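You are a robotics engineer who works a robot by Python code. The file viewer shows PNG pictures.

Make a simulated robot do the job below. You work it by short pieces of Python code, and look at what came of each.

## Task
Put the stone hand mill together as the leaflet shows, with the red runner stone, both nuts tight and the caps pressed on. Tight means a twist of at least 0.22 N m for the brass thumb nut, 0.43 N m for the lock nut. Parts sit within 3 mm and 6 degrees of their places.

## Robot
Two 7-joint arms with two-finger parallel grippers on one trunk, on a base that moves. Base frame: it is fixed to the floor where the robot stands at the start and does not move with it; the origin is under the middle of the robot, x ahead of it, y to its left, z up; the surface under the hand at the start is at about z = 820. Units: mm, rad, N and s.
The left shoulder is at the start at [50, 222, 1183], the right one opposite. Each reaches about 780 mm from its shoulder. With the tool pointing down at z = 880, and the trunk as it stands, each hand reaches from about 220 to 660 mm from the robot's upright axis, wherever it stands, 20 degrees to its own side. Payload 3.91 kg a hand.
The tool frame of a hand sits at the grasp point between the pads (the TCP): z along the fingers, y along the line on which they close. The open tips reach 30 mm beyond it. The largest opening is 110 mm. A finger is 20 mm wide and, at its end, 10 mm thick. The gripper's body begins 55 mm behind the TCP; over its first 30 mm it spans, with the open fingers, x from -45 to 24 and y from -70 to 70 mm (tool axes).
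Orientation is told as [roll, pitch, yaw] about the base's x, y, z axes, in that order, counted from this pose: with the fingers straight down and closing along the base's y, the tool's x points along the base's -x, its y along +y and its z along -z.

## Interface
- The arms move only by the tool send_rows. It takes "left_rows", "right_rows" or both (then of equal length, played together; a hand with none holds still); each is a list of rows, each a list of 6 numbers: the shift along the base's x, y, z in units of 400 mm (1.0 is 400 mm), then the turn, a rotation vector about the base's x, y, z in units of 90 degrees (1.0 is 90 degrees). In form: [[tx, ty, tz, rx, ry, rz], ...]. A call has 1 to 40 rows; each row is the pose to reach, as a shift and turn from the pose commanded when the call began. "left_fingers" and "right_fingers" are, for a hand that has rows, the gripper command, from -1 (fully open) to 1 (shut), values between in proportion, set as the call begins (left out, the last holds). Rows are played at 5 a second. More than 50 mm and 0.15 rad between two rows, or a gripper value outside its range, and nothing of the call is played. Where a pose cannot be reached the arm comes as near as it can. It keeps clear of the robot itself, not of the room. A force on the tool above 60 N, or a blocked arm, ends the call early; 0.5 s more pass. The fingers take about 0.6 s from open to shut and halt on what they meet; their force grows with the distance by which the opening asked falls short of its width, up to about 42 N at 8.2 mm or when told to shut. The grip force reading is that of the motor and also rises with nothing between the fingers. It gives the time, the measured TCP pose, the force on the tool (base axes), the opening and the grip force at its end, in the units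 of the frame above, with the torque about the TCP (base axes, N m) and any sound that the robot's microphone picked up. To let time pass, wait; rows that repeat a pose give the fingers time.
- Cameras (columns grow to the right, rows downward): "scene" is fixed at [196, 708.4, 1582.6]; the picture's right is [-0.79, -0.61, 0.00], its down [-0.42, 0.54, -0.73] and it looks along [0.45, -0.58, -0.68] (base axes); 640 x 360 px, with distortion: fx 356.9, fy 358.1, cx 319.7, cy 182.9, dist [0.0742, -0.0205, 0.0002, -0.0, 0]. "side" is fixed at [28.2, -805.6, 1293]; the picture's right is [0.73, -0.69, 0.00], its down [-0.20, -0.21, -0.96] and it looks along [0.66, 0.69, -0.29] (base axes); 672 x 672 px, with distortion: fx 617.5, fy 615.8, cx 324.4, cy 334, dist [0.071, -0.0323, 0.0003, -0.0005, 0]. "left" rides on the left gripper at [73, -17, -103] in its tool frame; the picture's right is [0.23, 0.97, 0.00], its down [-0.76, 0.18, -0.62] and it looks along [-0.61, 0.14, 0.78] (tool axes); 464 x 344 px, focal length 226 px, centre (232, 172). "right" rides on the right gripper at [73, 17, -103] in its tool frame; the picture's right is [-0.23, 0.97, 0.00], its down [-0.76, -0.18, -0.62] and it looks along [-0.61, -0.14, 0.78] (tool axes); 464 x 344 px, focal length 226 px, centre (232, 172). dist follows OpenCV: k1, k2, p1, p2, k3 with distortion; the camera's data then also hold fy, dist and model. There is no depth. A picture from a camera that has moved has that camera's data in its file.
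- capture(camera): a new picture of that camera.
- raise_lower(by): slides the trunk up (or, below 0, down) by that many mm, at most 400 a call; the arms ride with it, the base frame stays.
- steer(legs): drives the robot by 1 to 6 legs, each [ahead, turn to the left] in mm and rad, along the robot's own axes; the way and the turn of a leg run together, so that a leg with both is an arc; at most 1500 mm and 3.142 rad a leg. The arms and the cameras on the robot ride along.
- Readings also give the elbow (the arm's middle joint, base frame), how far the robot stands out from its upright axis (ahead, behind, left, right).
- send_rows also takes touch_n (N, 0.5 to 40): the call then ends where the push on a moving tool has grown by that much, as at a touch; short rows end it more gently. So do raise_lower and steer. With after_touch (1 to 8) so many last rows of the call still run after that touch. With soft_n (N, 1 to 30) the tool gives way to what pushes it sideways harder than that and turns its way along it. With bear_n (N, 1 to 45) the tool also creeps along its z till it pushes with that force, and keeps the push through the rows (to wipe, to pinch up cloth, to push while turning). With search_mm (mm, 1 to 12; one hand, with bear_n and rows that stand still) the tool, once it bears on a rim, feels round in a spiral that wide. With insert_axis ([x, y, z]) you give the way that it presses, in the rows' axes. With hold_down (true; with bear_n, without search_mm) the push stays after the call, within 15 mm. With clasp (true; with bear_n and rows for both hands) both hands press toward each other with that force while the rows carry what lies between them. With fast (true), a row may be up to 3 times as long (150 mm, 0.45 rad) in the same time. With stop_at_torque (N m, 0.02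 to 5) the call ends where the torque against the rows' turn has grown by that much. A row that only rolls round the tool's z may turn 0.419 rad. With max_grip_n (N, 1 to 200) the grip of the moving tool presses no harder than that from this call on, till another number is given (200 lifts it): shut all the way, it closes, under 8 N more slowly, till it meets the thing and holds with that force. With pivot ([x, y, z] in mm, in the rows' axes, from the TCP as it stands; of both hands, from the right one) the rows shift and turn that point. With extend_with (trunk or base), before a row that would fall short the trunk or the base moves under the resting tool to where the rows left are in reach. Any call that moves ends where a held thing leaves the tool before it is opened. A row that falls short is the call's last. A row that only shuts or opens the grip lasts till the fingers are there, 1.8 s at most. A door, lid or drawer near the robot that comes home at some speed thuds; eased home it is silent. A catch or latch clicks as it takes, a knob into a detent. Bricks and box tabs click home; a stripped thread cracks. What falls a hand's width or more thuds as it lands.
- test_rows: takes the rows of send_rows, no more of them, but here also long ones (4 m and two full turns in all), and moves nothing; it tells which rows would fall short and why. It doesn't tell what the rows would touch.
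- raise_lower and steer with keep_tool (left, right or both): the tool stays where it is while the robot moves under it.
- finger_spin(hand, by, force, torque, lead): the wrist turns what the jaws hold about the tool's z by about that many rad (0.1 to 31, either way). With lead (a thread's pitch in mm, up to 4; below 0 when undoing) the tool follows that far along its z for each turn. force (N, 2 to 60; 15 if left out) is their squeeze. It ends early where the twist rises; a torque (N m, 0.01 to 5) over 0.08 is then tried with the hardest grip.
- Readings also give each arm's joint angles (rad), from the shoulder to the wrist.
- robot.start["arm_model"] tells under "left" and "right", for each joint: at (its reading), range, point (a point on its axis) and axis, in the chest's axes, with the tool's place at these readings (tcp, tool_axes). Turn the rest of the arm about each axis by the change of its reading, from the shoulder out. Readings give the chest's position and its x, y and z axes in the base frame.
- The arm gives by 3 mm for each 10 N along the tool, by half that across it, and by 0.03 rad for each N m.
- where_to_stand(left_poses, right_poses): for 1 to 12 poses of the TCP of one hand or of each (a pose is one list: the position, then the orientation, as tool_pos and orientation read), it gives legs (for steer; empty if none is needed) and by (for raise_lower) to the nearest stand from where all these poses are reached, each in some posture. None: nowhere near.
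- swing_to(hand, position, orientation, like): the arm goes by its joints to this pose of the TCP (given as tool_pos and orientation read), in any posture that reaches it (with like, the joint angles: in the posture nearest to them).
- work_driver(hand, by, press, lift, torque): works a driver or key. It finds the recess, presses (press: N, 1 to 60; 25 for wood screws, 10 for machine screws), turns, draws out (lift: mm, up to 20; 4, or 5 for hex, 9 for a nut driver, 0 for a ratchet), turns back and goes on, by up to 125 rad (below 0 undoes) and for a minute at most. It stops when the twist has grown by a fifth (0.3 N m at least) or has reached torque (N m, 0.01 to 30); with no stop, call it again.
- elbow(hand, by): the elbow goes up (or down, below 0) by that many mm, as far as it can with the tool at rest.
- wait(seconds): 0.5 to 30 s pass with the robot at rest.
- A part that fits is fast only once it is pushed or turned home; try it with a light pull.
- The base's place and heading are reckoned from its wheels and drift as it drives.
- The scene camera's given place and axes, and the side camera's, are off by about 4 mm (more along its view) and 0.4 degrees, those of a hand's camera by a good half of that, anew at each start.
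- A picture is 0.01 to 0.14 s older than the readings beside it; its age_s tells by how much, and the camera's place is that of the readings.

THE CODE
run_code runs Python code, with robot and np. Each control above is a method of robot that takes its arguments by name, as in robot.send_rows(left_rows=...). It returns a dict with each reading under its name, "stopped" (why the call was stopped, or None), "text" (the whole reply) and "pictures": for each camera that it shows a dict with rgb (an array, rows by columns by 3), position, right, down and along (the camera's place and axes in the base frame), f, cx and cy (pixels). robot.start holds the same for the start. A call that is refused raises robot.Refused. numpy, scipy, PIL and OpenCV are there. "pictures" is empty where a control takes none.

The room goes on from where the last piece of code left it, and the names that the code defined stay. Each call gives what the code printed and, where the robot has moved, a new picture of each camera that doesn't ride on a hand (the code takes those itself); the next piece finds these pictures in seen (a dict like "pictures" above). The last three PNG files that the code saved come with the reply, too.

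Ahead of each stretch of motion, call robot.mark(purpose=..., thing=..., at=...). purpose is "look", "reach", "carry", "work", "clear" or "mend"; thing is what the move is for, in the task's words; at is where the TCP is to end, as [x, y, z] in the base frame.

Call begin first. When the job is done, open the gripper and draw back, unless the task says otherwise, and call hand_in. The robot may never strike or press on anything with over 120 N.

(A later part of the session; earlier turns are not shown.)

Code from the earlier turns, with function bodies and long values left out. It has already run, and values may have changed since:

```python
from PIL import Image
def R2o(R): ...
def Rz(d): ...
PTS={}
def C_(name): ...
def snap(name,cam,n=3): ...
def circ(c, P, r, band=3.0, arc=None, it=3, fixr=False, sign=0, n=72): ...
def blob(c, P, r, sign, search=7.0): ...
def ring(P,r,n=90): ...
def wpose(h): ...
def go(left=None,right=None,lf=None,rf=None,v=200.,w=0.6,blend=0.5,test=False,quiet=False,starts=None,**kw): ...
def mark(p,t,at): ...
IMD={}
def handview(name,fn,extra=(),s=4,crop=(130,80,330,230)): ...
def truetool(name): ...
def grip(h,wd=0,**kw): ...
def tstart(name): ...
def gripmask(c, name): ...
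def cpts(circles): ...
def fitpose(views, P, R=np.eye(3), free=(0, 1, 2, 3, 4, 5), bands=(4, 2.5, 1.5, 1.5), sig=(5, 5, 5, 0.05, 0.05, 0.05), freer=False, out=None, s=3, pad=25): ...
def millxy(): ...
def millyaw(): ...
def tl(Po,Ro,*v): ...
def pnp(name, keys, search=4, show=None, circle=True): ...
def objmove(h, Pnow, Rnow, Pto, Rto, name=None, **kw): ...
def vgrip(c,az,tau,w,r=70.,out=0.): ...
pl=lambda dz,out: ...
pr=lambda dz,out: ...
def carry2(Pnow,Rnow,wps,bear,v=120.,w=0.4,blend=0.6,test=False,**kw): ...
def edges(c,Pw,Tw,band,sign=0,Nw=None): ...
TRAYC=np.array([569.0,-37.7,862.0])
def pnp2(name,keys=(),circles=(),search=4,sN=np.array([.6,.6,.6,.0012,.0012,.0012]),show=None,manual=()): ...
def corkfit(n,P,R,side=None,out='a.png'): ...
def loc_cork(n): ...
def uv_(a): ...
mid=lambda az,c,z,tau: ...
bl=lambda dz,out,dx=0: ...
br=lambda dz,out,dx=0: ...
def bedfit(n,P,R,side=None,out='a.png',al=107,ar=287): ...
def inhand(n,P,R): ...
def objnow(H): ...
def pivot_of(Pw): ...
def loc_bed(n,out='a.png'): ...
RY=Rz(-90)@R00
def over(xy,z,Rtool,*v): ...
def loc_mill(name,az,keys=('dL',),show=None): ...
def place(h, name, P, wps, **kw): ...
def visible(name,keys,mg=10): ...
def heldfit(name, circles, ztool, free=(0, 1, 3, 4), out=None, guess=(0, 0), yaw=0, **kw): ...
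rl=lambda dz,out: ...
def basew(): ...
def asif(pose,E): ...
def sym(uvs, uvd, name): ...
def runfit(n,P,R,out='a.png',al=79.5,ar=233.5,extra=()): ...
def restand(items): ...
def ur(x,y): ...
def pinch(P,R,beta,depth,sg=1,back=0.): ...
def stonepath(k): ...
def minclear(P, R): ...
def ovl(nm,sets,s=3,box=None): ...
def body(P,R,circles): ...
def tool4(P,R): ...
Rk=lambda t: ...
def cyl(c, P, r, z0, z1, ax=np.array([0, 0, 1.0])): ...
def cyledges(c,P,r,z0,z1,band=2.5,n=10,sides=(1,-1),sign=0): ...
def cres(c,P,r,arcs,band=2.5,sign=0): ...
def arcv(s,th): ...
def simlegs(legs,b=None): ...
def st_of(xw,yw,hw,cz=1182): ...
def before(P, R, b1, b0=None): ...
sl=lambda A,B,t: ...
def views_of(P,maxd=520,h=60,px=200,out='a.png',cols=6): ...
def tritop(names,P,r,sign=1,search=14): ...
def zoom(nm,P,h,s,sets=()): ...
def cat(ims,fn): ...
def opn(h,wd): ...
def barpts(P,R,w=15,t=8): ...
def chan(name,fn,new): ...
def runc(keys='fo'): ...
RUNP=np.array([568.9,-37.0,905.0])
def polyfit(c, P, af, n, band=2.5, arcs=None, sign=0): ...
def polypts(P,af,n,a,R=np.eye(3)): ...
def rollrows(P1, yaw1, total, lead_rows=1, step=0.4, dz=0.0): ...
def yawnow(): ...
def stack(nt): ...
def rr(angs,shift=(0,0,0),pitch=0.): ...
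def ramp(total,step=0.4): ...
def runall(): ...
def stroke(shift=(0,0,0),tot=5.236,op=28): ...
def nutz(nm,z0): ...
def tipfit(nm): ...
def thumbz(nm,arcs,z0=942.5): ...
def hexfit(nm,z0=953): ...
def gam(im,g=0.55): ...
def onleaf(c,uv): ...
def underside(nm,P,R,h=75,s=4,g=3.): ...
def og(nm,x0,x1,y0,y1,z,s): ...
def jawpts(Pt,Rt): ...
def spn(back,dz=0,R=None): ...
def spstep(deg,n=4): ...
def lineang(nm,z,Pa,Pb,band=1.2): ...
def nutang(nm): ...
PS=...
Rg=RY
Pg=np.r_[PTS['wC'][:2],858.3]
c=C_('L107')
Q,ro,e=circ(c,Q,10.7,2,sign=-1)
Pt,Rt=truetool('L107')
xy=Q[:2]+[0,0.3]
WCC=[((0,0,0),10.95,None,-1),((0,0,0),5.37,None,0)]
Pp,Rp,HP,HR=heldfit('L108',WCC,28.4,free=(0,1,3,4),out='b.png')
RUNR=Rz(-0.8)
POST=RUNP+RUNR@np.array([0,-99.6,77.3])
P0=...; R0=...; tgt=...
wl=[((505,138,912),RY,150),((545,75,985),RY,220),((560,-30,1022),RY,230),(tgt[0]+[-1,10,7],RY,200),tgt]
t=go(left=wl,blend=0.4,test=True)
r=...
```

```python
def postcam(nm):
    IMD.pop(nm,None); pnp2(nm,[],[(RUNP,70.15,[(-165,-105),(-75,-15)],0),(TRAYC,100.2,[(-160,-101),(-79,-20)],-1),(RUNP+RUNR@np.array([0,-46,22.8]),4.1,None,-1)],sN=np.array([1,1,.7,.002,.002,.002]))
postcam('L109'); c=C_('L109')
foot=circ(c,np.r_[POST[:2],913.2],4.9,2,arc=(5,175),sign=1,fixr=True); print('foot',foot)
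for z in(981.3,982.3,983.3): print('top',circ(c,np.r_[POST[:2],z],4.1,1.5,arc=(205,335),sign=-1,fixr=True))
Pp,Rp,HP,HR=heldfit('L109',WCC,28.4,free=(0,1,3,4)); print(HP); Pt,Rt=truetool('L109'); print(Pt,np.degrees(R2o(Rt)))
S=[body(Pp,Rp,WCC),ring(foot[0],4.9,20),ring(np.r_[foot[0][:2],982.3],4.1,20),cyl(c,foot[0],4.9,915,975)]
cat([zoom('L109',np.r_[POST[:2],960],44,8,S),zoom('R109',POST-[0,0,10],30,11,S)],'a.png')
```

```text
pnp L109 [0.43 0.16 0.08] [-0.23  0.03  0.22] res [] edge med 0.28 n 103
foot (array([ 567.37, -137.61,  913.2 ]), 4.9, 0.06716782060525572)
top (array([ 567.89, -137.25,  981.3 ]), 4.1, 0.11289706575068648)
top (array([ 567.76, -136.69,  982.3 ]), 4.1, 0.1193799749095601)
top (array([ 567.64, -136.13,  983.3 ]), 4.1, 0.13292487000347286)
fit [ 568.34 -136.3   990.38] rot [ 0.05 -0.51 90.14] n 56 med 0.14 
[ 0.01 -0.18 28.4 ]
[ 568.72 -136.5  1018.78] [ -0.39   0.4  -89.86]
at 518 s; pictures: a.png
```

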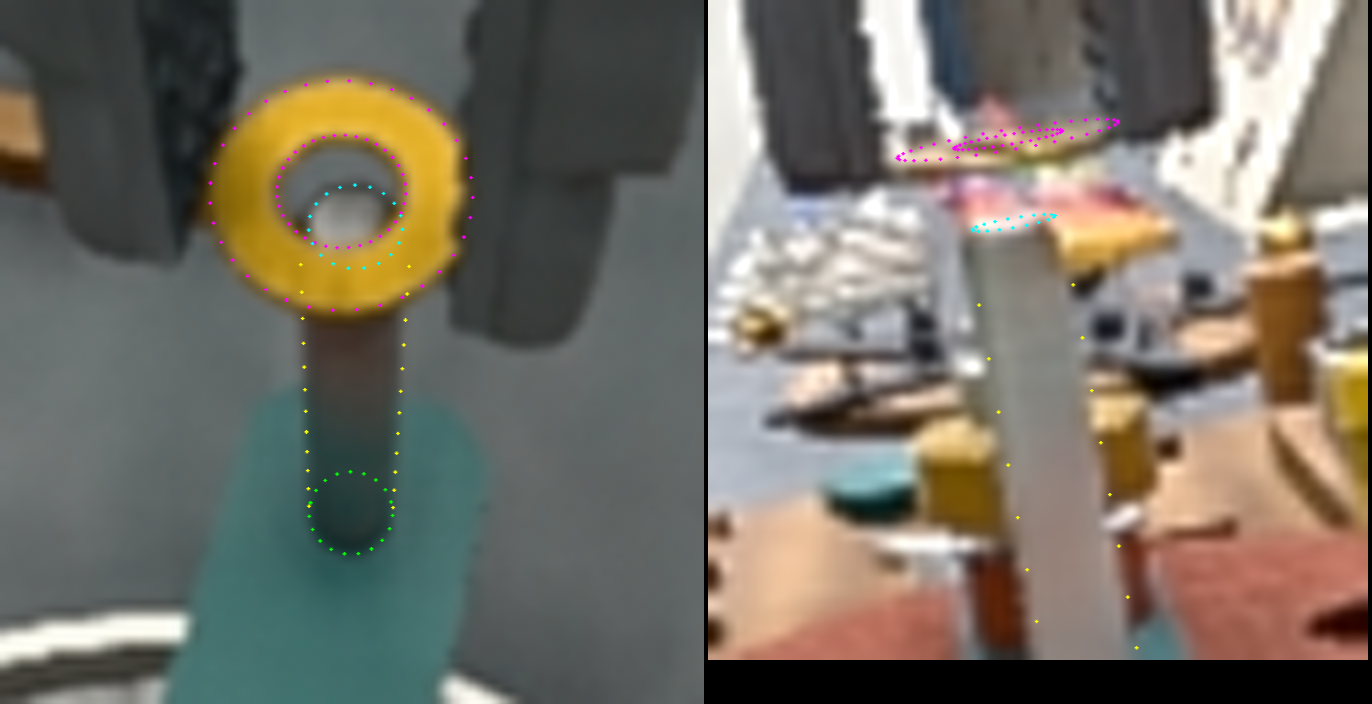

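```python
xy=np.array([567.6,-137.15])
mark('carry','brass washer',np.r_[xy,943])
r=go(left=[over(xy,987,RY,7),over(xy,976,RY,7)],starts=tstart('L109'),touch_n=3,blend=0.2)
snap('L110','left'); postcam('L110'); c=C_('L110')
Pp,Rp,HP2,HR=heldfit('L110',WCC[:1],28.4,free=(0,1,3,4)); print(HP2)
foot=circ(c,np.r_[POST[:2],913.2],4.9,2,arc=(5,175),sign=1,fixr=True); print('foot',foot)
for z in(981.3,982.3): print('top',circ(c,np.r_[POST[:2],z],4.1,1.5,sign=-1))
cat([zoom('L110',np.r_[POST[:2],960],44,8,[body(Pp,Rp,WCC)])],'a.png')
```

```text
left: W[ 566.8  -137.02 1005.6 ] rpy[  0.17  -0.34 -90.48] F[0.4, -0.5, -0.8] T[0.03, -0.01, -0.03] open 20.6 gf 12.3 q[ 1.52  0.06 -1.47  1.76  1.53 -1.68  0.11] el[ 579.  161. 1165.]
  | left joints allow a turn about the tool's z of: [2.967, -2.967]
  | stops so far: 1
t 521.0 base [239.4, -69.9, 0.023] chest [237.4, -68.1, 1178.9]
pnp L110 [ 0.16 -0.05  0.47] [-0.24  0.03  0.25] res [] edge med 0.34 n 103
fit [ 567.59 -137.31  977.07] rot [-0.41 -0.67 89.75] n 21 med 0.11 
[-0.03 -0.42 28.4 ]
foot (array([ 567.52, -137.54,  913.2 ]), 4.9, 0.060129366191317146)
top (array([ 567.95, -137.91,  981.3 ]), np.float64(3.8512619065718168), 0.0665075770606518)
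top (array([ 567.81, -137.32,  982.3 ]), np.float64(3.821065725478335), 0.0661611388123502)
at 521 s; pictures: scene, side, a.png
```

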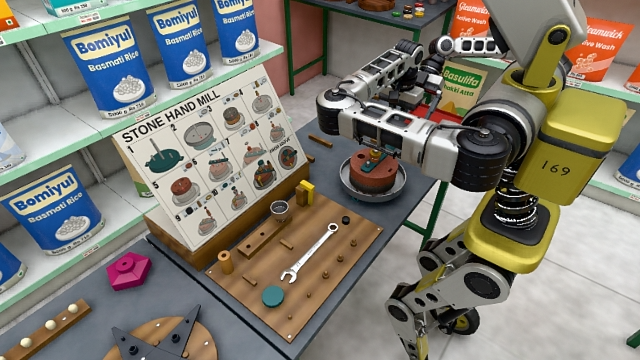

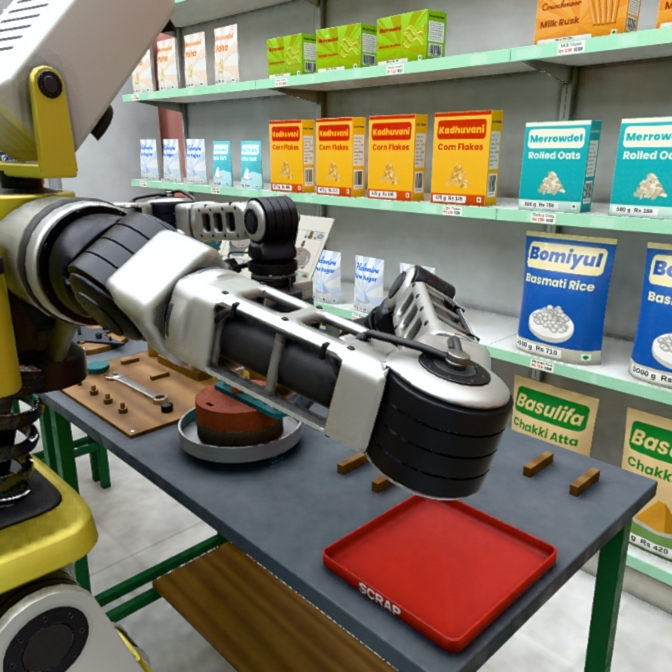

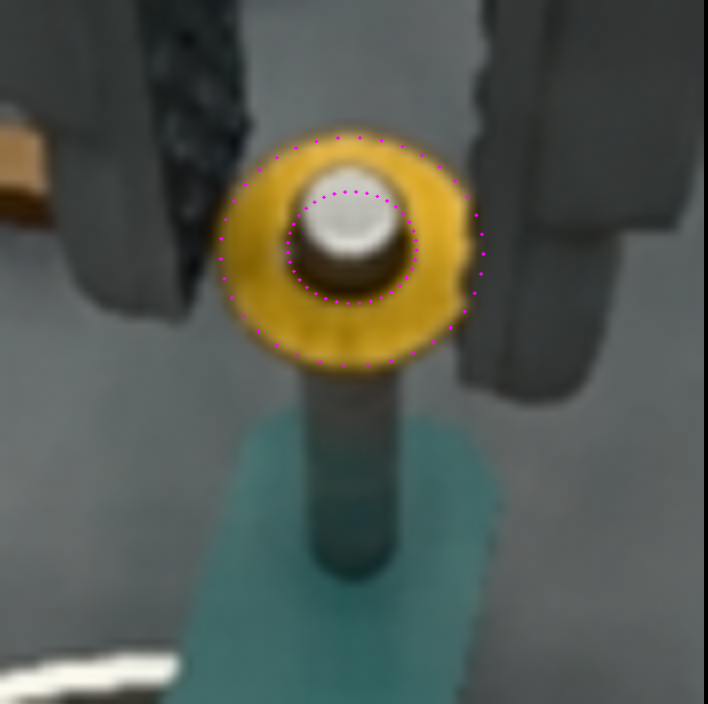

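```python
xy=np.array([567.6,-137.5]); HP=np.array([0,-0.3,28.4])
r=go(left=[over(xy,920,RY,25),over(xy,913.8,RY,7)],starts=tstart('L110'),touch_n=4,blend=0.2)
snap('L111','left'); snap('R111','right'); IMD['R111']=IMD['R57'].copy(); postcam('L111')
Pp,Rp,HP2,HR=heldfit('L111',WCC[:1],28.4,free=(0,1,3,4)); print(HP2)
cat([zoom('L111',np.r_[POST[:2],930],50,7,[body(Pp,Rp,WCC)]),zoom('R111',np.r_[POST[:2],920],30,11)],'a.png')
```

```text
left: W[ 568.09 -137.94  943.  ] rpy[  0.23  -0.23 -89.96] F[-0.7, 0.5, 3.2] T[0.01, 0.04, -0.01] open 20.6 gf 12.6 q[ 1.41  0.07 -1.57  1.75  1.41 -1.58  0.11] el[ 576.  160. 1129.]
  | left joints allow a turn about the tool's z of: [2.967, -2.967]
  | stops so far: 1
t 524.6 base [239.4, -69.9, 0.023] chest [237.3, -68.1, 1178.9]
pnp L111 [-0.5   0.04 -0.76] [-0.28  0.03  0.44] res [] edge med 0.27 n 104
fit [ 567.2  -137.66  914.69] rot [-0.18  0.55 90.43] n 16 med 0.06 
[-0.03 -0.08 28.4 ]
at 525 s; pictures: scene, side, a.png
```

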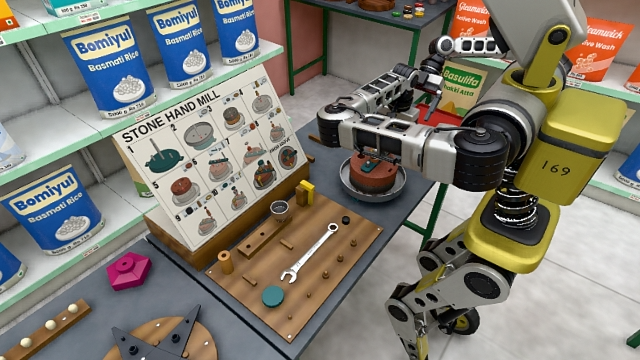

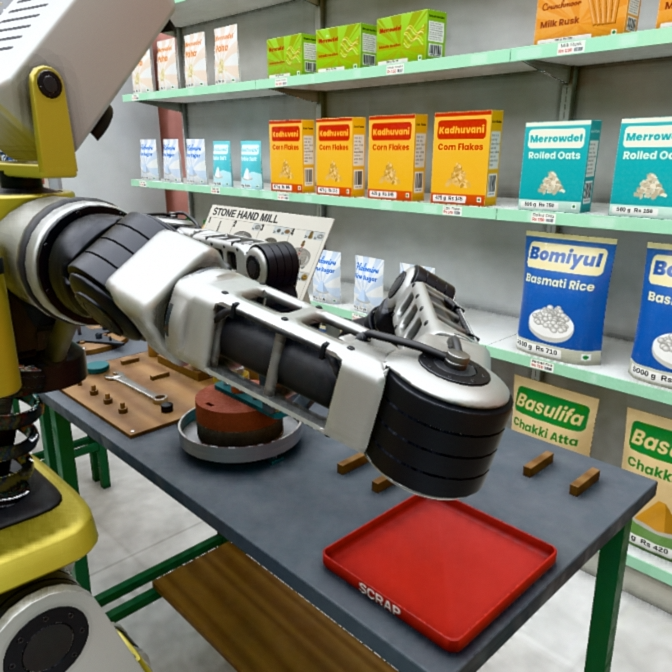

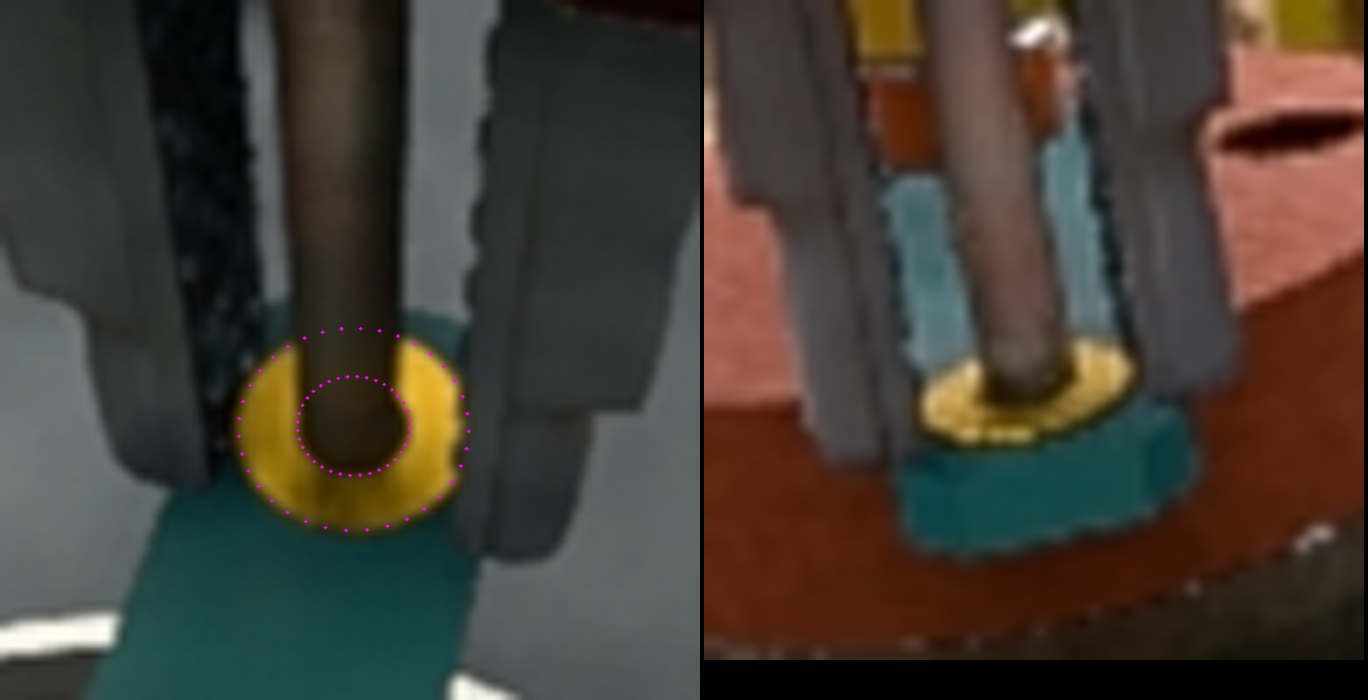

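```python
POST=np.array([567.6,-137.45,982.3])
P0,R0=wpose('left')
Rg=RY; Pg=np.r_[680.1,447.3,893]
wl=[(P0+[0,0,55],R0,150),(P0+[0,8,82],R0,150),((600,0,1025),RY,230),((668,380,975),RY,235),(Pg+[0,-5,52],Rg,200),(Pg+[0,0,34],Rg,90)]
t=go(left=wl,blend=0.4,test=True)
mark('clear','brass washer',P0+[0,0,80]); opn('left',39)
mark('reach','wooden grip',Pg)
r=go(left=wl,blend=0.4)
snap('L112','left'); c=C_('L112'); print(visible('L112',['s4','s2'],5))
pnp2('L112',[k for k in visible('L112',['s4'],5)],[],sN=np.array([1,1,.7,.002,.002,.002])) if visible('L112',['s4'],5) else None
c=C_('L112'); Q=blob(c,PTS['grip'],5,-1,5); Q,ro,e=circ(c,Q,13,2,sign=0); print(Q,ro,e,circ(c,Q,5.3,1.5,sign=1))
Pt,Rt=truetool('L112'); print(Pt,'in tool',Rt.T@(Q-Pt),np.degrees(R2o(Rt)))
_=handview('L112','a.png',[(ring(Q,ro,30),(0,255,0)),(ring(np.r_[Q[:2],828],ro,30),(0,255,255))],crop=(110,0,350,230))
```

```text
19 rows: every row is in reach
open 38.7 [-1.2, 0.2, -0.7] None
left: W[679.35 448.13 926.6 ] rpy[  0.11  -0.23 -89.96] F[-0.3, -0.3, 1.0] T[-0.01, -0.02, -0.05] open 38.7 gf 0.1 q[ 1.34  1.24 -1.46  1.23  1.54 -1.45 -1.58] el[ 388.  431. 1150.]
  | left joints allow a turn about the tool's z of: [1.396, -4.538]
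  | stops so far: 1
t 529.5 base [239.4, -69.9, 0.023] chest [236.7, -68.7, 1174.8]
['s4']
pnp L112 [-0.25 -0.29 -0.04] [-0.01  0.01  0.01] res [0.02] 
[679.5  447.07 885.13] 13.877765685394897 0.22412409466895777 (array([679.86, 446.96, 885.13]), np.float64(5.467303925235073), 0.03186179598551275)
[680.26 448.08 926.09] in tool [-0.83 -0.85 40.96] [  0.14  -0.25 -89.95]
at 529 s; pictures: scene, side, a.png
```

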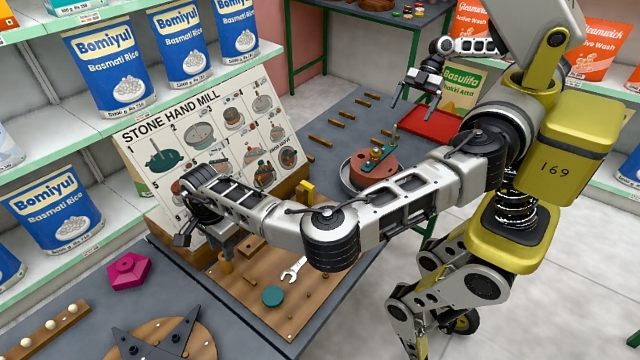

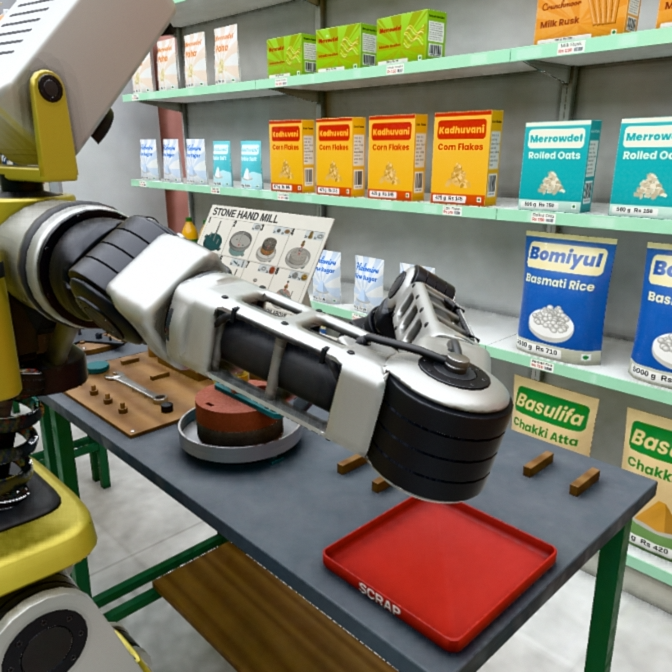

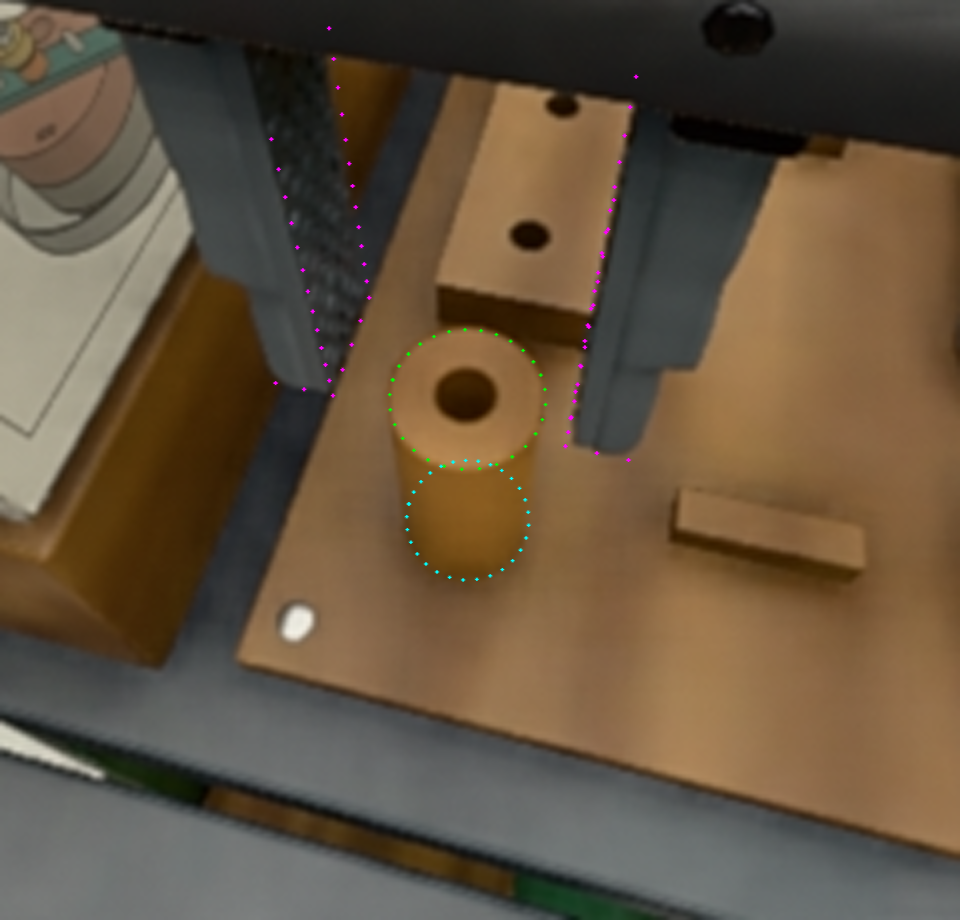

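```python
GP=np.array([679.85,447.0,885.1]); Pg=np.r_[GP[:2],890]
r=go(left=[(Pg,RY,70)],starts=tstart('L112'),blend=0.3)
snap('L113','left'); 
if visible('L113',['s4'],5): pnp2('L113',['s4'],[],sN=np.array([1,1,.7,.002,.002,.002]))
c=C_('L113'); Pt,Rt=truetool('L113')
for z in(884,885,886,887): print(z,circ(c,np.r_[GP[:2],z],5.45,1.5,sign=1)[:2],circ(C_('L112'),np.r_[GP[:2],z],5.45,1.5,sign=1)[:2])
Q=circ(c,GP,5.45,2,sign=1)[0]; d=Rt.T@(Q-Pt); print('in tool',d)
if abs(d[1])<1.6 and abs(d[0])<3:
    r=grip('left',0,max_grip_n=20)
    if 25<r['left_opening']<30:
        P0,R0=wpose('left'); HP=np.array([d[0],0,d[2]]); tgt=over(POST[:2],1047,RY,70)
        wl=[(P0+[0,0,40],R0,70),(P0+[-3,-8,90],RY,180),((630,150,1045),RY,235),((578,-90,1062),RY,235),(tgt[0]+[0,5,7],RY,160),tgt]
        t=go(left=wl,blend=0.4,test=True)
        if 'every row' in t['text']:
            mark('carry','wooden grip',tgt[0]); r=go(left=wl,blend=0.4)
            snap('L114','left'); snap('R114','right'); IMD['R114']=IMD['R57'].copy()
            cat([ovl('L114',[np.vstack([ring(RUNP,70.15),ring(TRAYC,100.2)]),ring(POST,4.2,16)],3,(100,0,360,200)),zoom('R114',POST,30,10)],'a.png')
```

```text
left: W[679.62 446.53 890.5 ] rpy[ -0.06   0.06 -89.79] F[-0.1, -0.8, 0.3] T[0.03, -0.02, 0.01] open 38.7 gf 0.1 q[ 1.27  1.21 -1.47  1.21  1.53 -1.36 -1.58] el[ 394.  427. 1141.]
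  | left joints allow a turn about the tool's z of: [1.396, -4.538]
  | stops so far: 1
t 530.7 base [239.4, -69.9, 0.023] chest [236.7, -68.7, 1174.8]
pnp L113 [-0.01 -0.19 -0.03] [-0.01 -0.    0.  ] res [0.01] 
884 (array([680.25, 446.08, 884.  ]), np.float64(5.592543478954018)) (array([680.  , 446.36, 884.  ]), np.float64(5.510431639436882))
885 (array([680.08, 446.76, 885.  ]), np.float64(5.54136847752544)) (array([679.87, 446.89, 885.  ]), np.float64(5.472380625490287))
886 (array([679.91, 447.45, 886.  ]), np.float64(5.490193270251164)) (array([679.74, 447.41, 886.  ]), np.float64(5.434329775184899))
887 (array([679.73, 448.13, 887.  ]), np.float64(5.4390169848600864)) (array([679.62, 447.94, 887.  ]), np.float64(5.396278775178264))
in tool [ 0.29 -0.02  4.84]
left: W[679.52 446.53 890.4 ] rpy[ -0.06   0.06 -89.79] F[-0.8, 0.6, -0.3] T[-0.01, -0.01, -0.04] open 27.5 gf 20.5 q[ 1.27  1.21 -1.47  1.21  1.53 -1.36 -1.58] el[ 394.  427. 1141.]
  | left_mean force: [-0.17, 0.05, 0.04]
  | right_mean force: [0.17, 0.11, -0.08]
  | left joints allow a turn about the tool's z of: [1.396, -4.538]
  | stops so far: 1
t 531.9 base [239.4, -69.9, 0.023] chest [236.7, -68.7, 1174.8]
20 rows: every row is in reach
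left: W[ 567.87 -138.64 1050.4 ] rpy[ -0.06   0.23 -90.36] F[-0.6, 0.5, -0.5] T[0.01, 0.01, 0.03] open 27.5 gf 20.1 q[ 1.62  0.05 -1.42  1.73  1.65 -1.72  0.11] el[ 578.  156. 1199.]
  | left joints allow a turn about the tool's z of: [2.967, -3.316]
  | stops so far: 1
t 536.3 base [239.4, -69.9, 0.023] chest [237.7, -69.6, 1180.3]
at 536 s; pictures: scene, side, a.png
```

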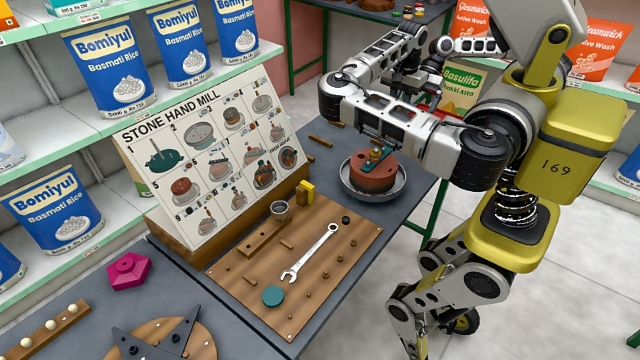

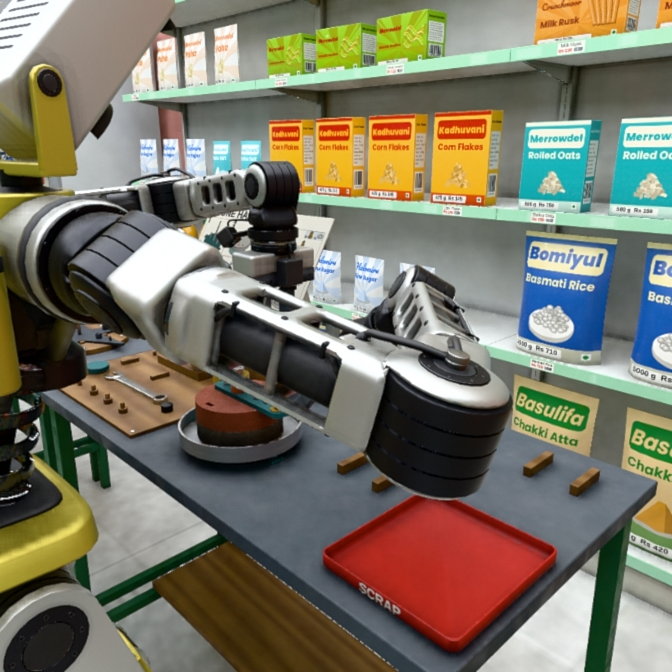

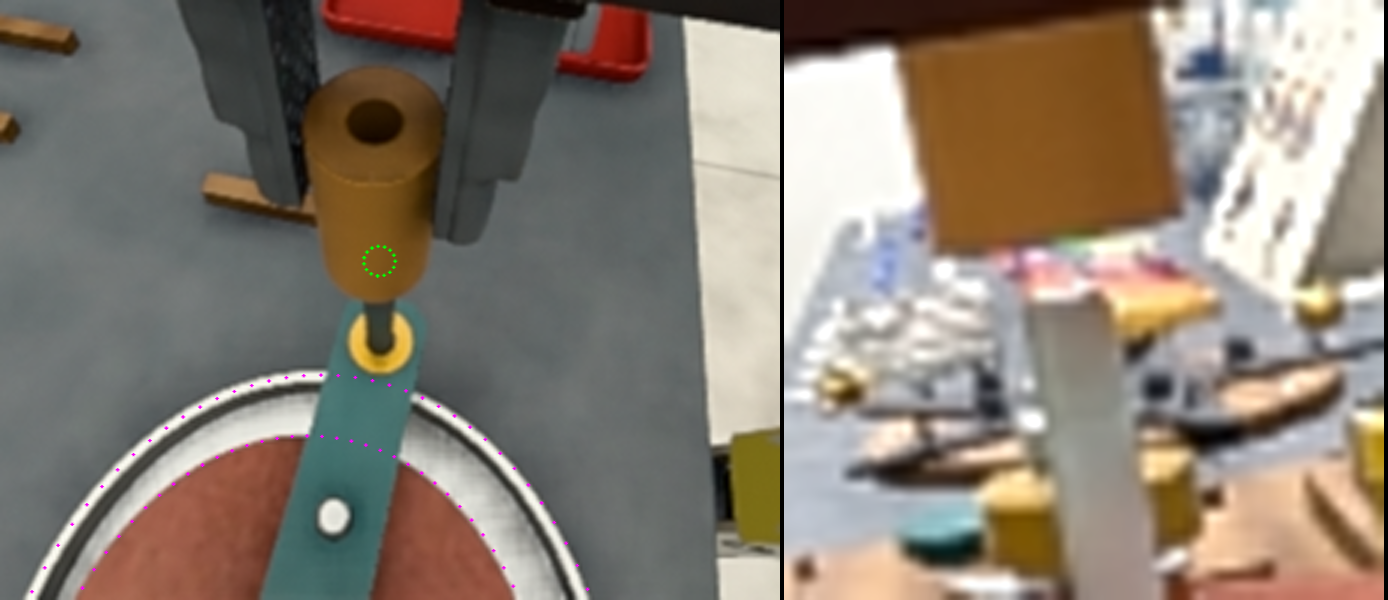

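```python
postcam('L114'); c=C_('L114')
print('foot',circ(c,np.r_[POST[:2],914.8],4.85,1.5,arc=(5,175),sign=1,fixr=True),'washer',circ(c,np.r_[POST[:2],914.8],10.95,2,arc=(-50,230),sign=-1))
GRC=[((0,0,0),5.47,None,1),((0,0,0),13.9,[(-60,60),(130,230)],0),((0,0,-58),13.9,(-75,75),0)]
Pp,Rp,HP,HR=heldfit('L114',GRC,4.15,free=(0,1,3,4),guess=(0.75,0),out='b.png'); Pt,Rt=truetool('L114'); B=Pp-58*Rp[:,2]; print(HP,'bottom',B,'rigid',Pt+Rt@np.array([HP[0],HP[1],62.15]),np.degrees(R2o(Rt)))
c=C_('R114'); S=[np.vstack([cyl(c,B,13.9,B[2],B[2]+18),ring(B,13.9,30)]),np.vstack([cyl(c,POST,4.85,962,981),ring(POST,3.85,16)])]
cat([zoom('R114',POST,26,13,S)],'a.png')
```

```text
pnp L114 [ 0.25  0.1  -0.11] [-0.15  0.04  0.18] res [] edge med 0.32 n 102
foot (array([ 567.09, -137.11,  914.8 ]), 4.85, 0.05859294893707956) washer (array([ 566.97, -137.6 ,  914.8 ]), np.float64(10.933761008711665), 0.067743771605981)
fit [ 568.56 -137.49 1046.26] rot [ 0.26 -0.02 89.75] n 69 med 0.07 
[ 0.67 -0.03  4.15] bottom [ 568.3  -137.47  988.26] rigid [ 568.36 -137.15  988.26] [ -0.2    0.33 -90.25]
at 536 s; pictures: b.png, a.png
```

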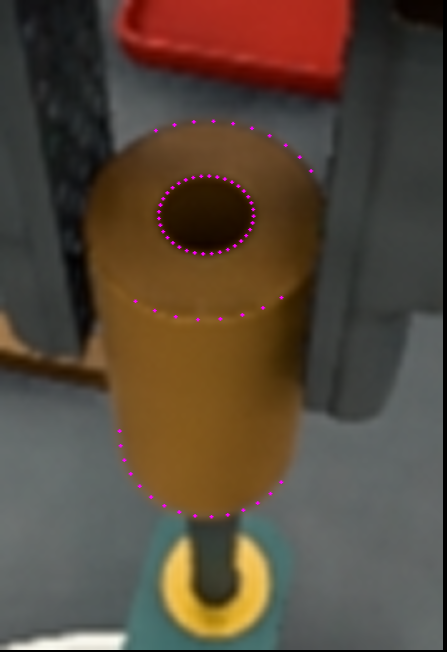

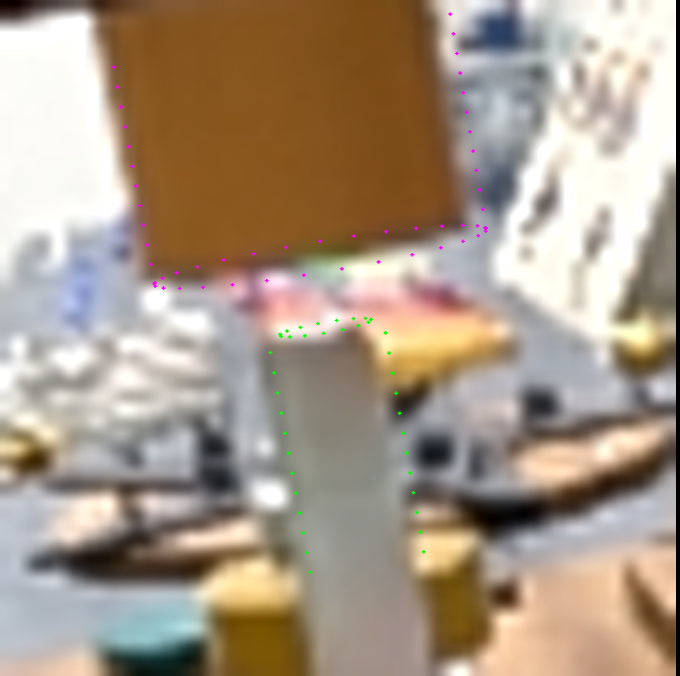

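```python
HPb=Rt.T@(np.array([568.3,-137.35,988.26])-Pt); HP=HPb; xy=np.array([567.45,-137.35]); Rn=RY
mark('carry','wooden grip',over(xy,914.8,Rn)[0])
r=go(left=[over(xy,985,Rn,8),over(xy,978,Rn,9),over(xy,920,Rn,25),over(xy,912,Rn,8)],starts=tstart('L114'),touch_n=6,blend=0.2)
snap('L115','left'); snap('R115','right'); IMD['R115']=IMD['R57'].copy(); postcam('L115')
Pt,Rt=truetool('L115'); print('bottom',Pt+Rt@HPb)
cat([zoom('L115',np.r_[POST[:2],950],60,5.5),zoom('R115',np.r_[POST[:2],950],45,7.5)],'a.png')
```

```text
left: W[ 566.89 -137.52  976.  ] rpy[  0.23  -0.23 -89.96] F[1.3, -0.7, 3.0] T[0.02, 0.02, 0.02] open 27.5 gf 20.3 q[ 1.49  0.06 -1.54  1.76  1.49 -1.6   0.12] el[ 582.  164. 1155.]
  | left joints allow a turn about the tool's z of: [2.967, -2.967]
  | stops so far: 1
t 541.3 base [239.4, -69.9, 0.023] chest [237.5, -69.6, 1180.3]
pnp L115 [0.32 0.11 0.11] [-0.19  0.03  0.46] res [] edge med 0.34 n 104
bottom [ 567.62 -137.52  914.12]
at 541 s; pictures: scene, side, a.png
```

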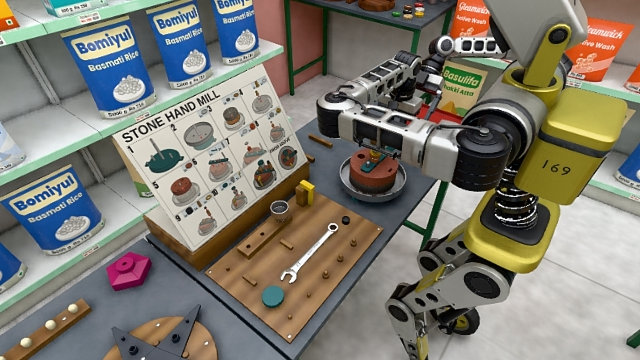

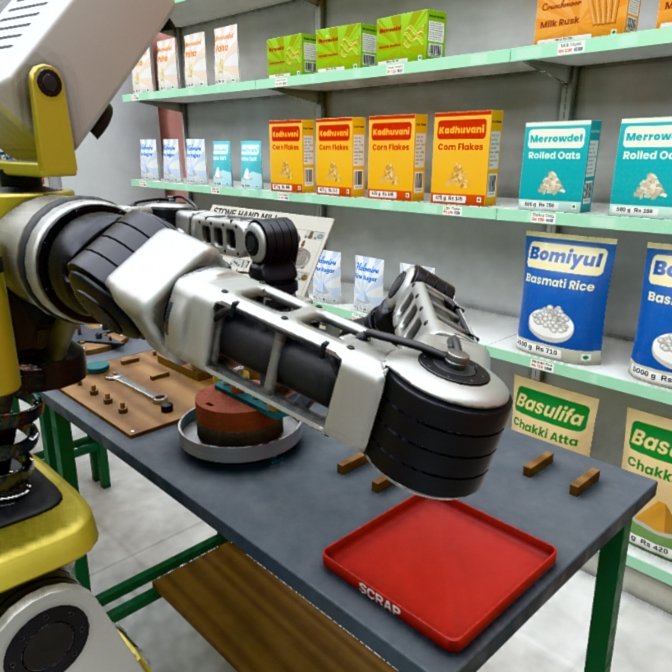

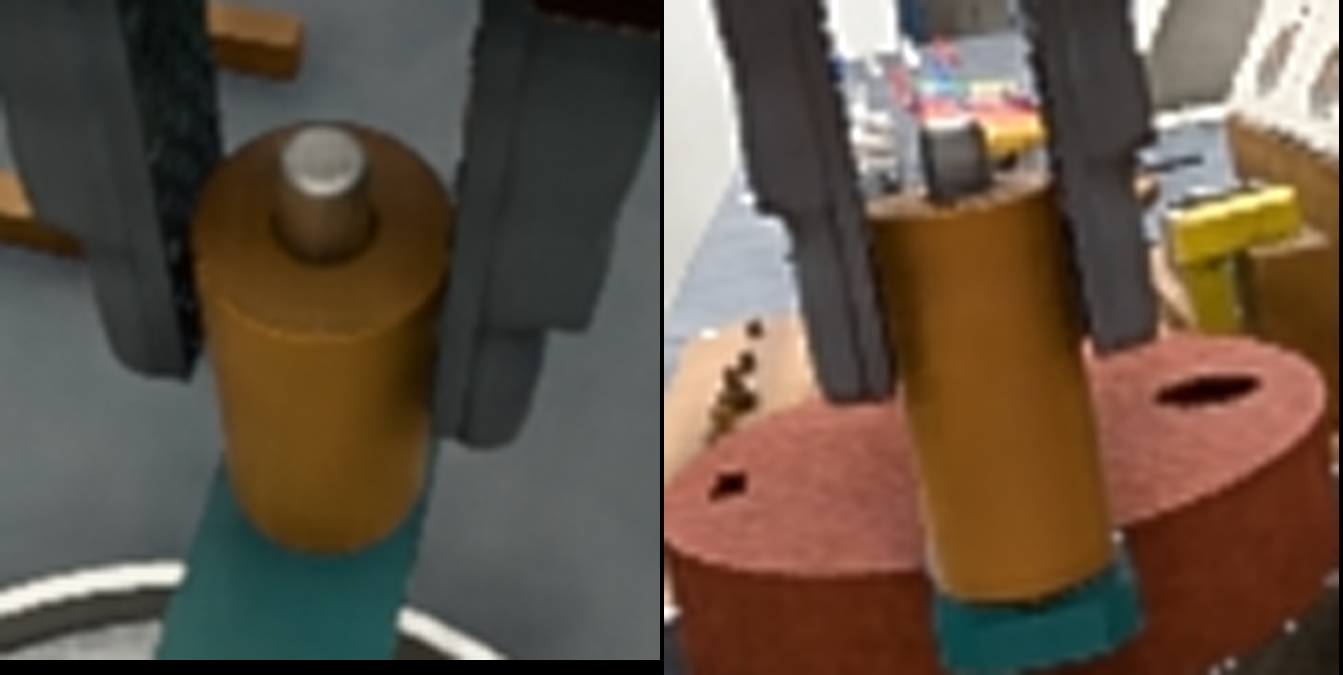

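```python
CAPC=lambda a:[((0,0,0),11,(a+95,a+265),1),((0,0,-13),11,(a-80,a+80),1)]
def az(nm,P): d=C_(nm)['position']-P; return np.degrees(np.arctan2(d[1],d[0]))
g=np.array([541,148,841.])
CP,_=fitpose([(n,CAPC(az(n,g))) for n in('L86','L107','L108','l10')],g,free=(0,1,2),freer=True,bands=(4,2.5,1.5),out='b.png')
P0,R0=wpose('left'); Rg=RY; Pg=np.r_[CP[:2],861]
wl=[(P0+[0,0,25],R0,120),(P0+[0,8,48],R0,150),((560,-10,1015),RY,230),(Pg+[3,-25,85],Rg,230),(Pg+[0,0,42],Rg,170),(Pg+[0,0,24],Rg,90)]
t=go(left=wl,blend=0.4,test=True)
```

```text
fit [538.39 146.38 842.12] rot [0. 0. 0.] n 122 med 0.11 radii [ 8.48 12.49 11.02  9.93 10.4  10.53 10.6  10.46]
13 rows: every row is in reach
at 541 s; pictures: scene, side
```

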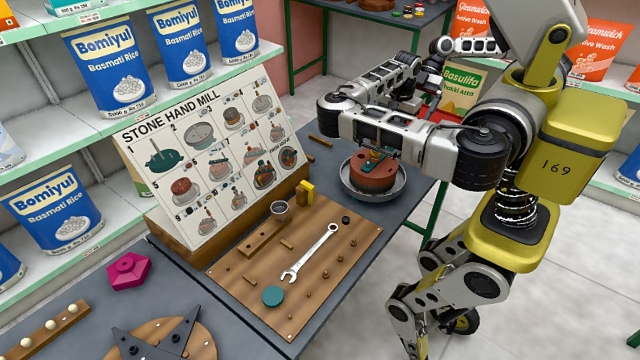

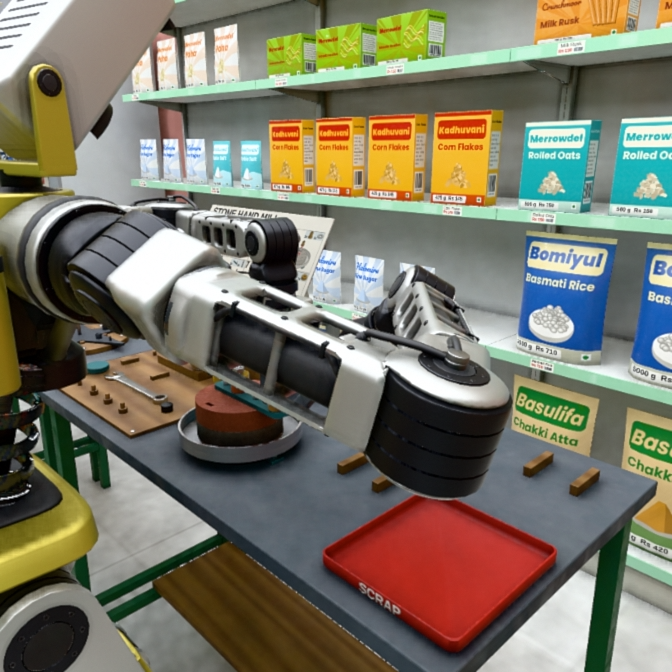

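```python
mark('clear','wooden grip',P0+[0,0,48]); opn('left',38)
mark('reach','black cap',Pg)
r=go(left=wl,blend=0.4)
snap('L116','left'); c=C_('L116'); Pt,Rt=truetool('L116')
CAPC=lambda a,h=13:[((0,0,0),10.5,(a+95,a+265),1),((0,0,-h),10.5,(a-80,a+80),1)]
g=np.array([539.5,146,841.])
Q,_=fitpose([('L116',CAPC(az('L116',g)))],g,free=(0,1),freer=True,bands=(4,2.5,1.5),out='b.png')
print('in tool',Rt.T@(Q-Pt))
_=handview('L116','a.png',[(ring(Q,10.5,24),(0,255,0)),(ring(np.r_[Q[:2],828],10.5,24),(0,255,255))],crop=(150,20,310,180),s=6)
```

```text
open 38.5 [0.8, 0.1, -0.2] None
left: W[539.19 148.29 885.5 ] rpy[  0.06  -0.11 -89.79] F[0.3, 0.6, 0.4] T[-0.01, 0.0, 0.0] open 38.5 gf 0.1 q[ 1.24  1.1  -1.64  2.3   1.22 -1.4  -0.35] el[ 419.  412. 1133.]
  | left joints allow a turn about the tool's z of: [2.618, -3.316]
  | stops so far: 1
t 544.9 base [239.4, -69.9, 0.023] chest [237.7, -69.7, 1180.3]
fit [539.49 146.35 841.  ] rot [0. 0. 0.] n 33 med 0.05 radii [10.61 10.64]
in tool [-1.56 -0.4  45.08]
at 545 s; pictures: scene, side, b.png, a.png
```

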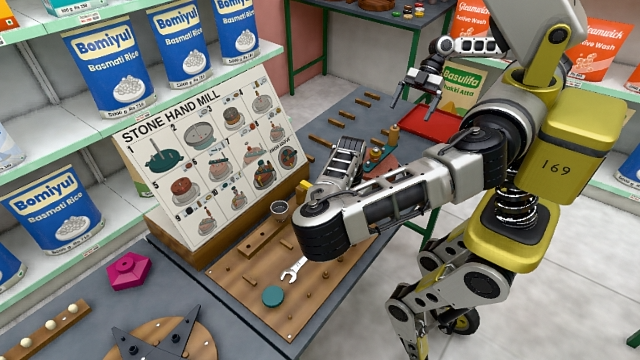

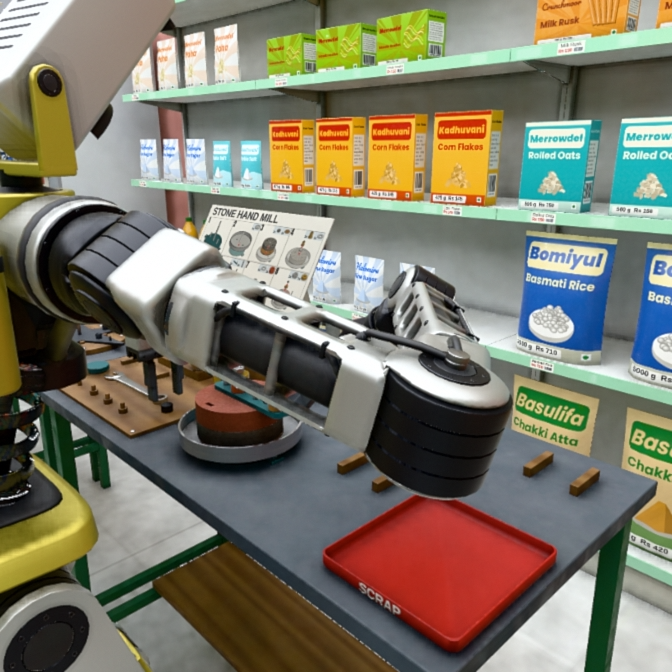

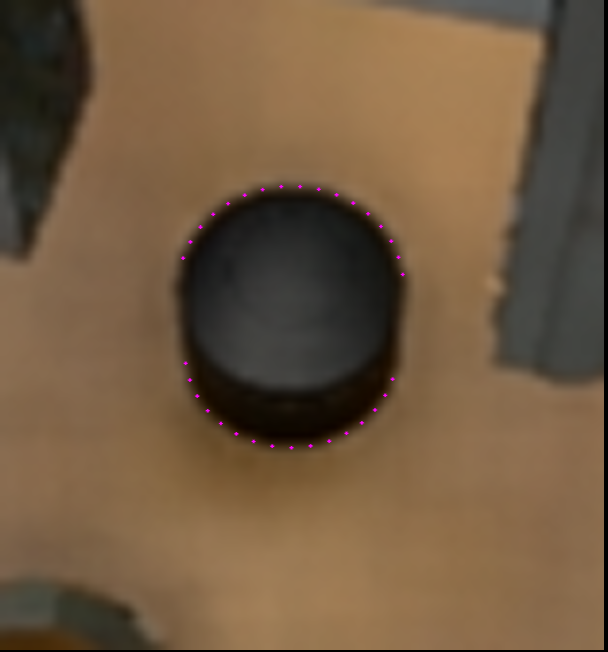

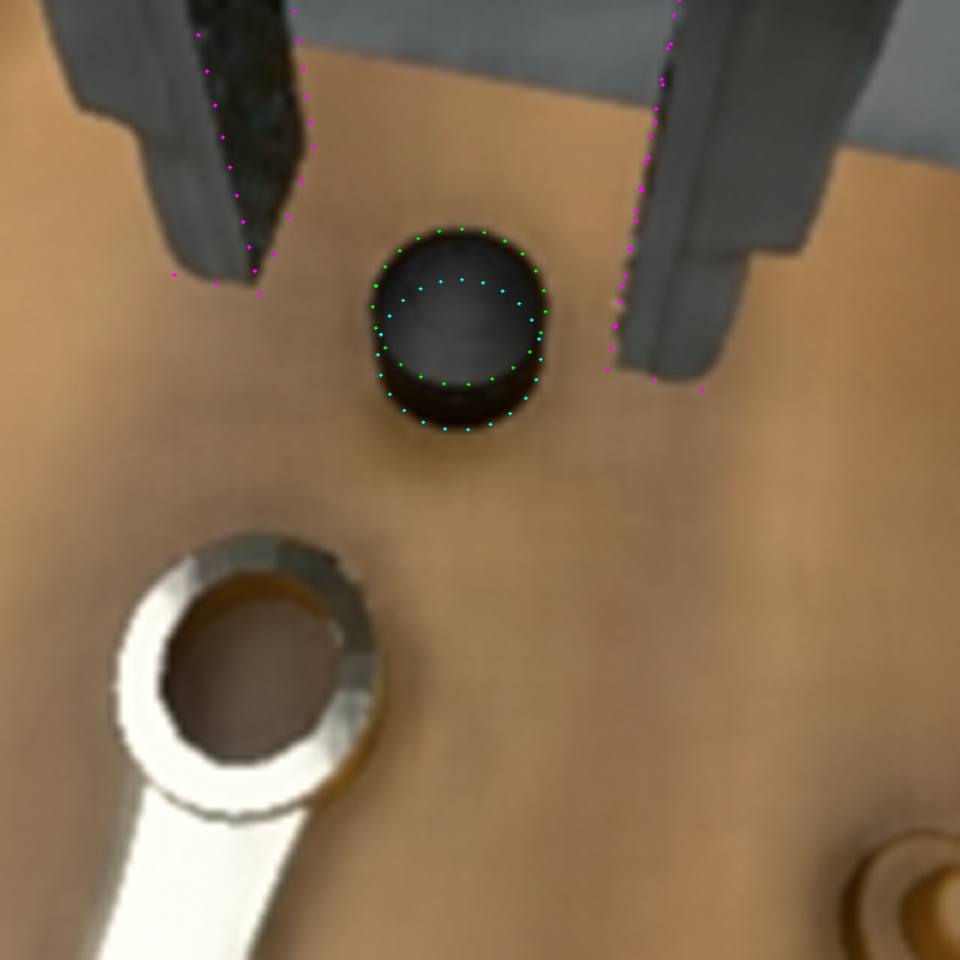

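```python
Pg=np.r_[Q[:2],860.8]
r=go(left=[(Pg,RY,55)],starts=tstart('L116'),blend=0.3)
r=grip('left',0,max_grip_n=200)
snap('L117','left'); Pt,Rt=truetool('L117'); zc=Pt[2]-841
CPH=[((0,0,0),10.6,(120,240),1),((0,0,-13),10.6,(-60,60),1)]
Pp,Rp,HP,HR=heldfit('L117',CPH,zc,free=(0,),freer=True,out='b.png'); print(HP)
if 18<r['left_opening']<22.5:
    P0,R0=wpose('left'); tgt=over(POST[:2],1001.5,RY,70)
    wl=[(P0+[0,0,25],R0,80),(P0+[6,-14,80],R0,180),((560,-10,1025),RY,230),(tgt[0]+[-1,10,8],RY,200),tgt]
    t=go(left=wl,blend=0.4,test=True)
    if 'every row' in t['text']:
        mark('carry','black cap',tgt[0]); r=go(left=wl,blend=0.4)
        snap('L118','left'); snap('R118','right'); IMD['R118']=IMD['R57'].copy(); postcam('L118')
        Pt,Rt=truetool('L118'); Pp=Pt+Rt@HP; print('cap top',Pp,'bottom',Pp+13*Rt[:,2],np.degrees(R2o(Rt)))
        S=[np.vstack([ring(Pp,10.6,24),ring(Pp+13*Rt[:,2],10.6,24)]),np.vstack([ring(np.r_[POST[:2],972.5],13.9,30),ring(np.r_[POST[:2],914.8],13.9,30),ring(POST,3.85,12)])]
        cat([zoom('L118',POST-[0,0,10],45,7.5,S),zoom('R118',POST,26,13,S)],'a.png')
```

```text
left: W[538.85 146.   859.3 ] rpy[  0.     0.06 -90.48] F[-0.3, -0.1, -1.0] T[-0.03, -0.01, 0.05] open 38.5 gf 0.0 q[ 1.19  1.08 -1.67  2.26  1.14 -1.35 -0.35] el[ 424.  410. 1119.]
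  | left joints allow a turn about the tool's z of: [2.618, -3.491]
  | stops so far: 1
t 546.2 base [239.4, -69.9, 0.023] chest [237.7, -69.7, 1180.3]
left: W[538.85 146.2  859.1 ] rpy[  0.     0.06 -90.48] F[0.0, 0.2, -0.4] T[0.0, -0.04, 0.01] open 20.5 gf 42.0 q[ 1.19  1.08 -1.67  2.26  1.14 -1.35 -0.35] el[ 424.  410. 1119.]
  | left_mean force: [0.25, 0.11, -0.29]
  | right_mean force: [-0.15, 0.0, -0.47]
  | left joints allow a turn about the tool's z of: [2.618, -3.491]
  | stops so far: 1
t 546.7 base [239.4, -69.9, 0.023] chest [237.7, -69.7, 1180.3]
fit [539.08 146.31 841.  ] rot [-0.03 -0.01 89.56] n 21 med 0.03 radii [10.49 10.61]
[-0.   -0.06 17.93]
13 rows: every row is in reach
left: W[ 568.6  -137.35 1020.9 ] rpy[ -0.34  -0.11 -89.91] F[0.3, 1.1, 0.6] T[-0.03, -0.02, -0.04] open 20.5 gf 41.6 q[ 1.57  0.06 -1.47  1.75  1.59 -1.67  0.11] el[ 580.  158. 1180.]
  | left joints allow a turn about the tool's z of: [2.967, -2.793]
  | stops so far: 1
t 549.6 base [239.4, -69.9, 0.023] chest [237.7, -69.6, 1180.7]
pnp L118 [0.13 0.01 0.24] [-0.2   0.05  0.27] res [] edge med 0.29 n 102
cap top [ 568.66 -137.52 1002.32] bottom [ 568.55 -137.51  989.32] [ -0.52   0.04 -89.69]
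at 550 s; pictures: scene, side, b.png, a.png
```

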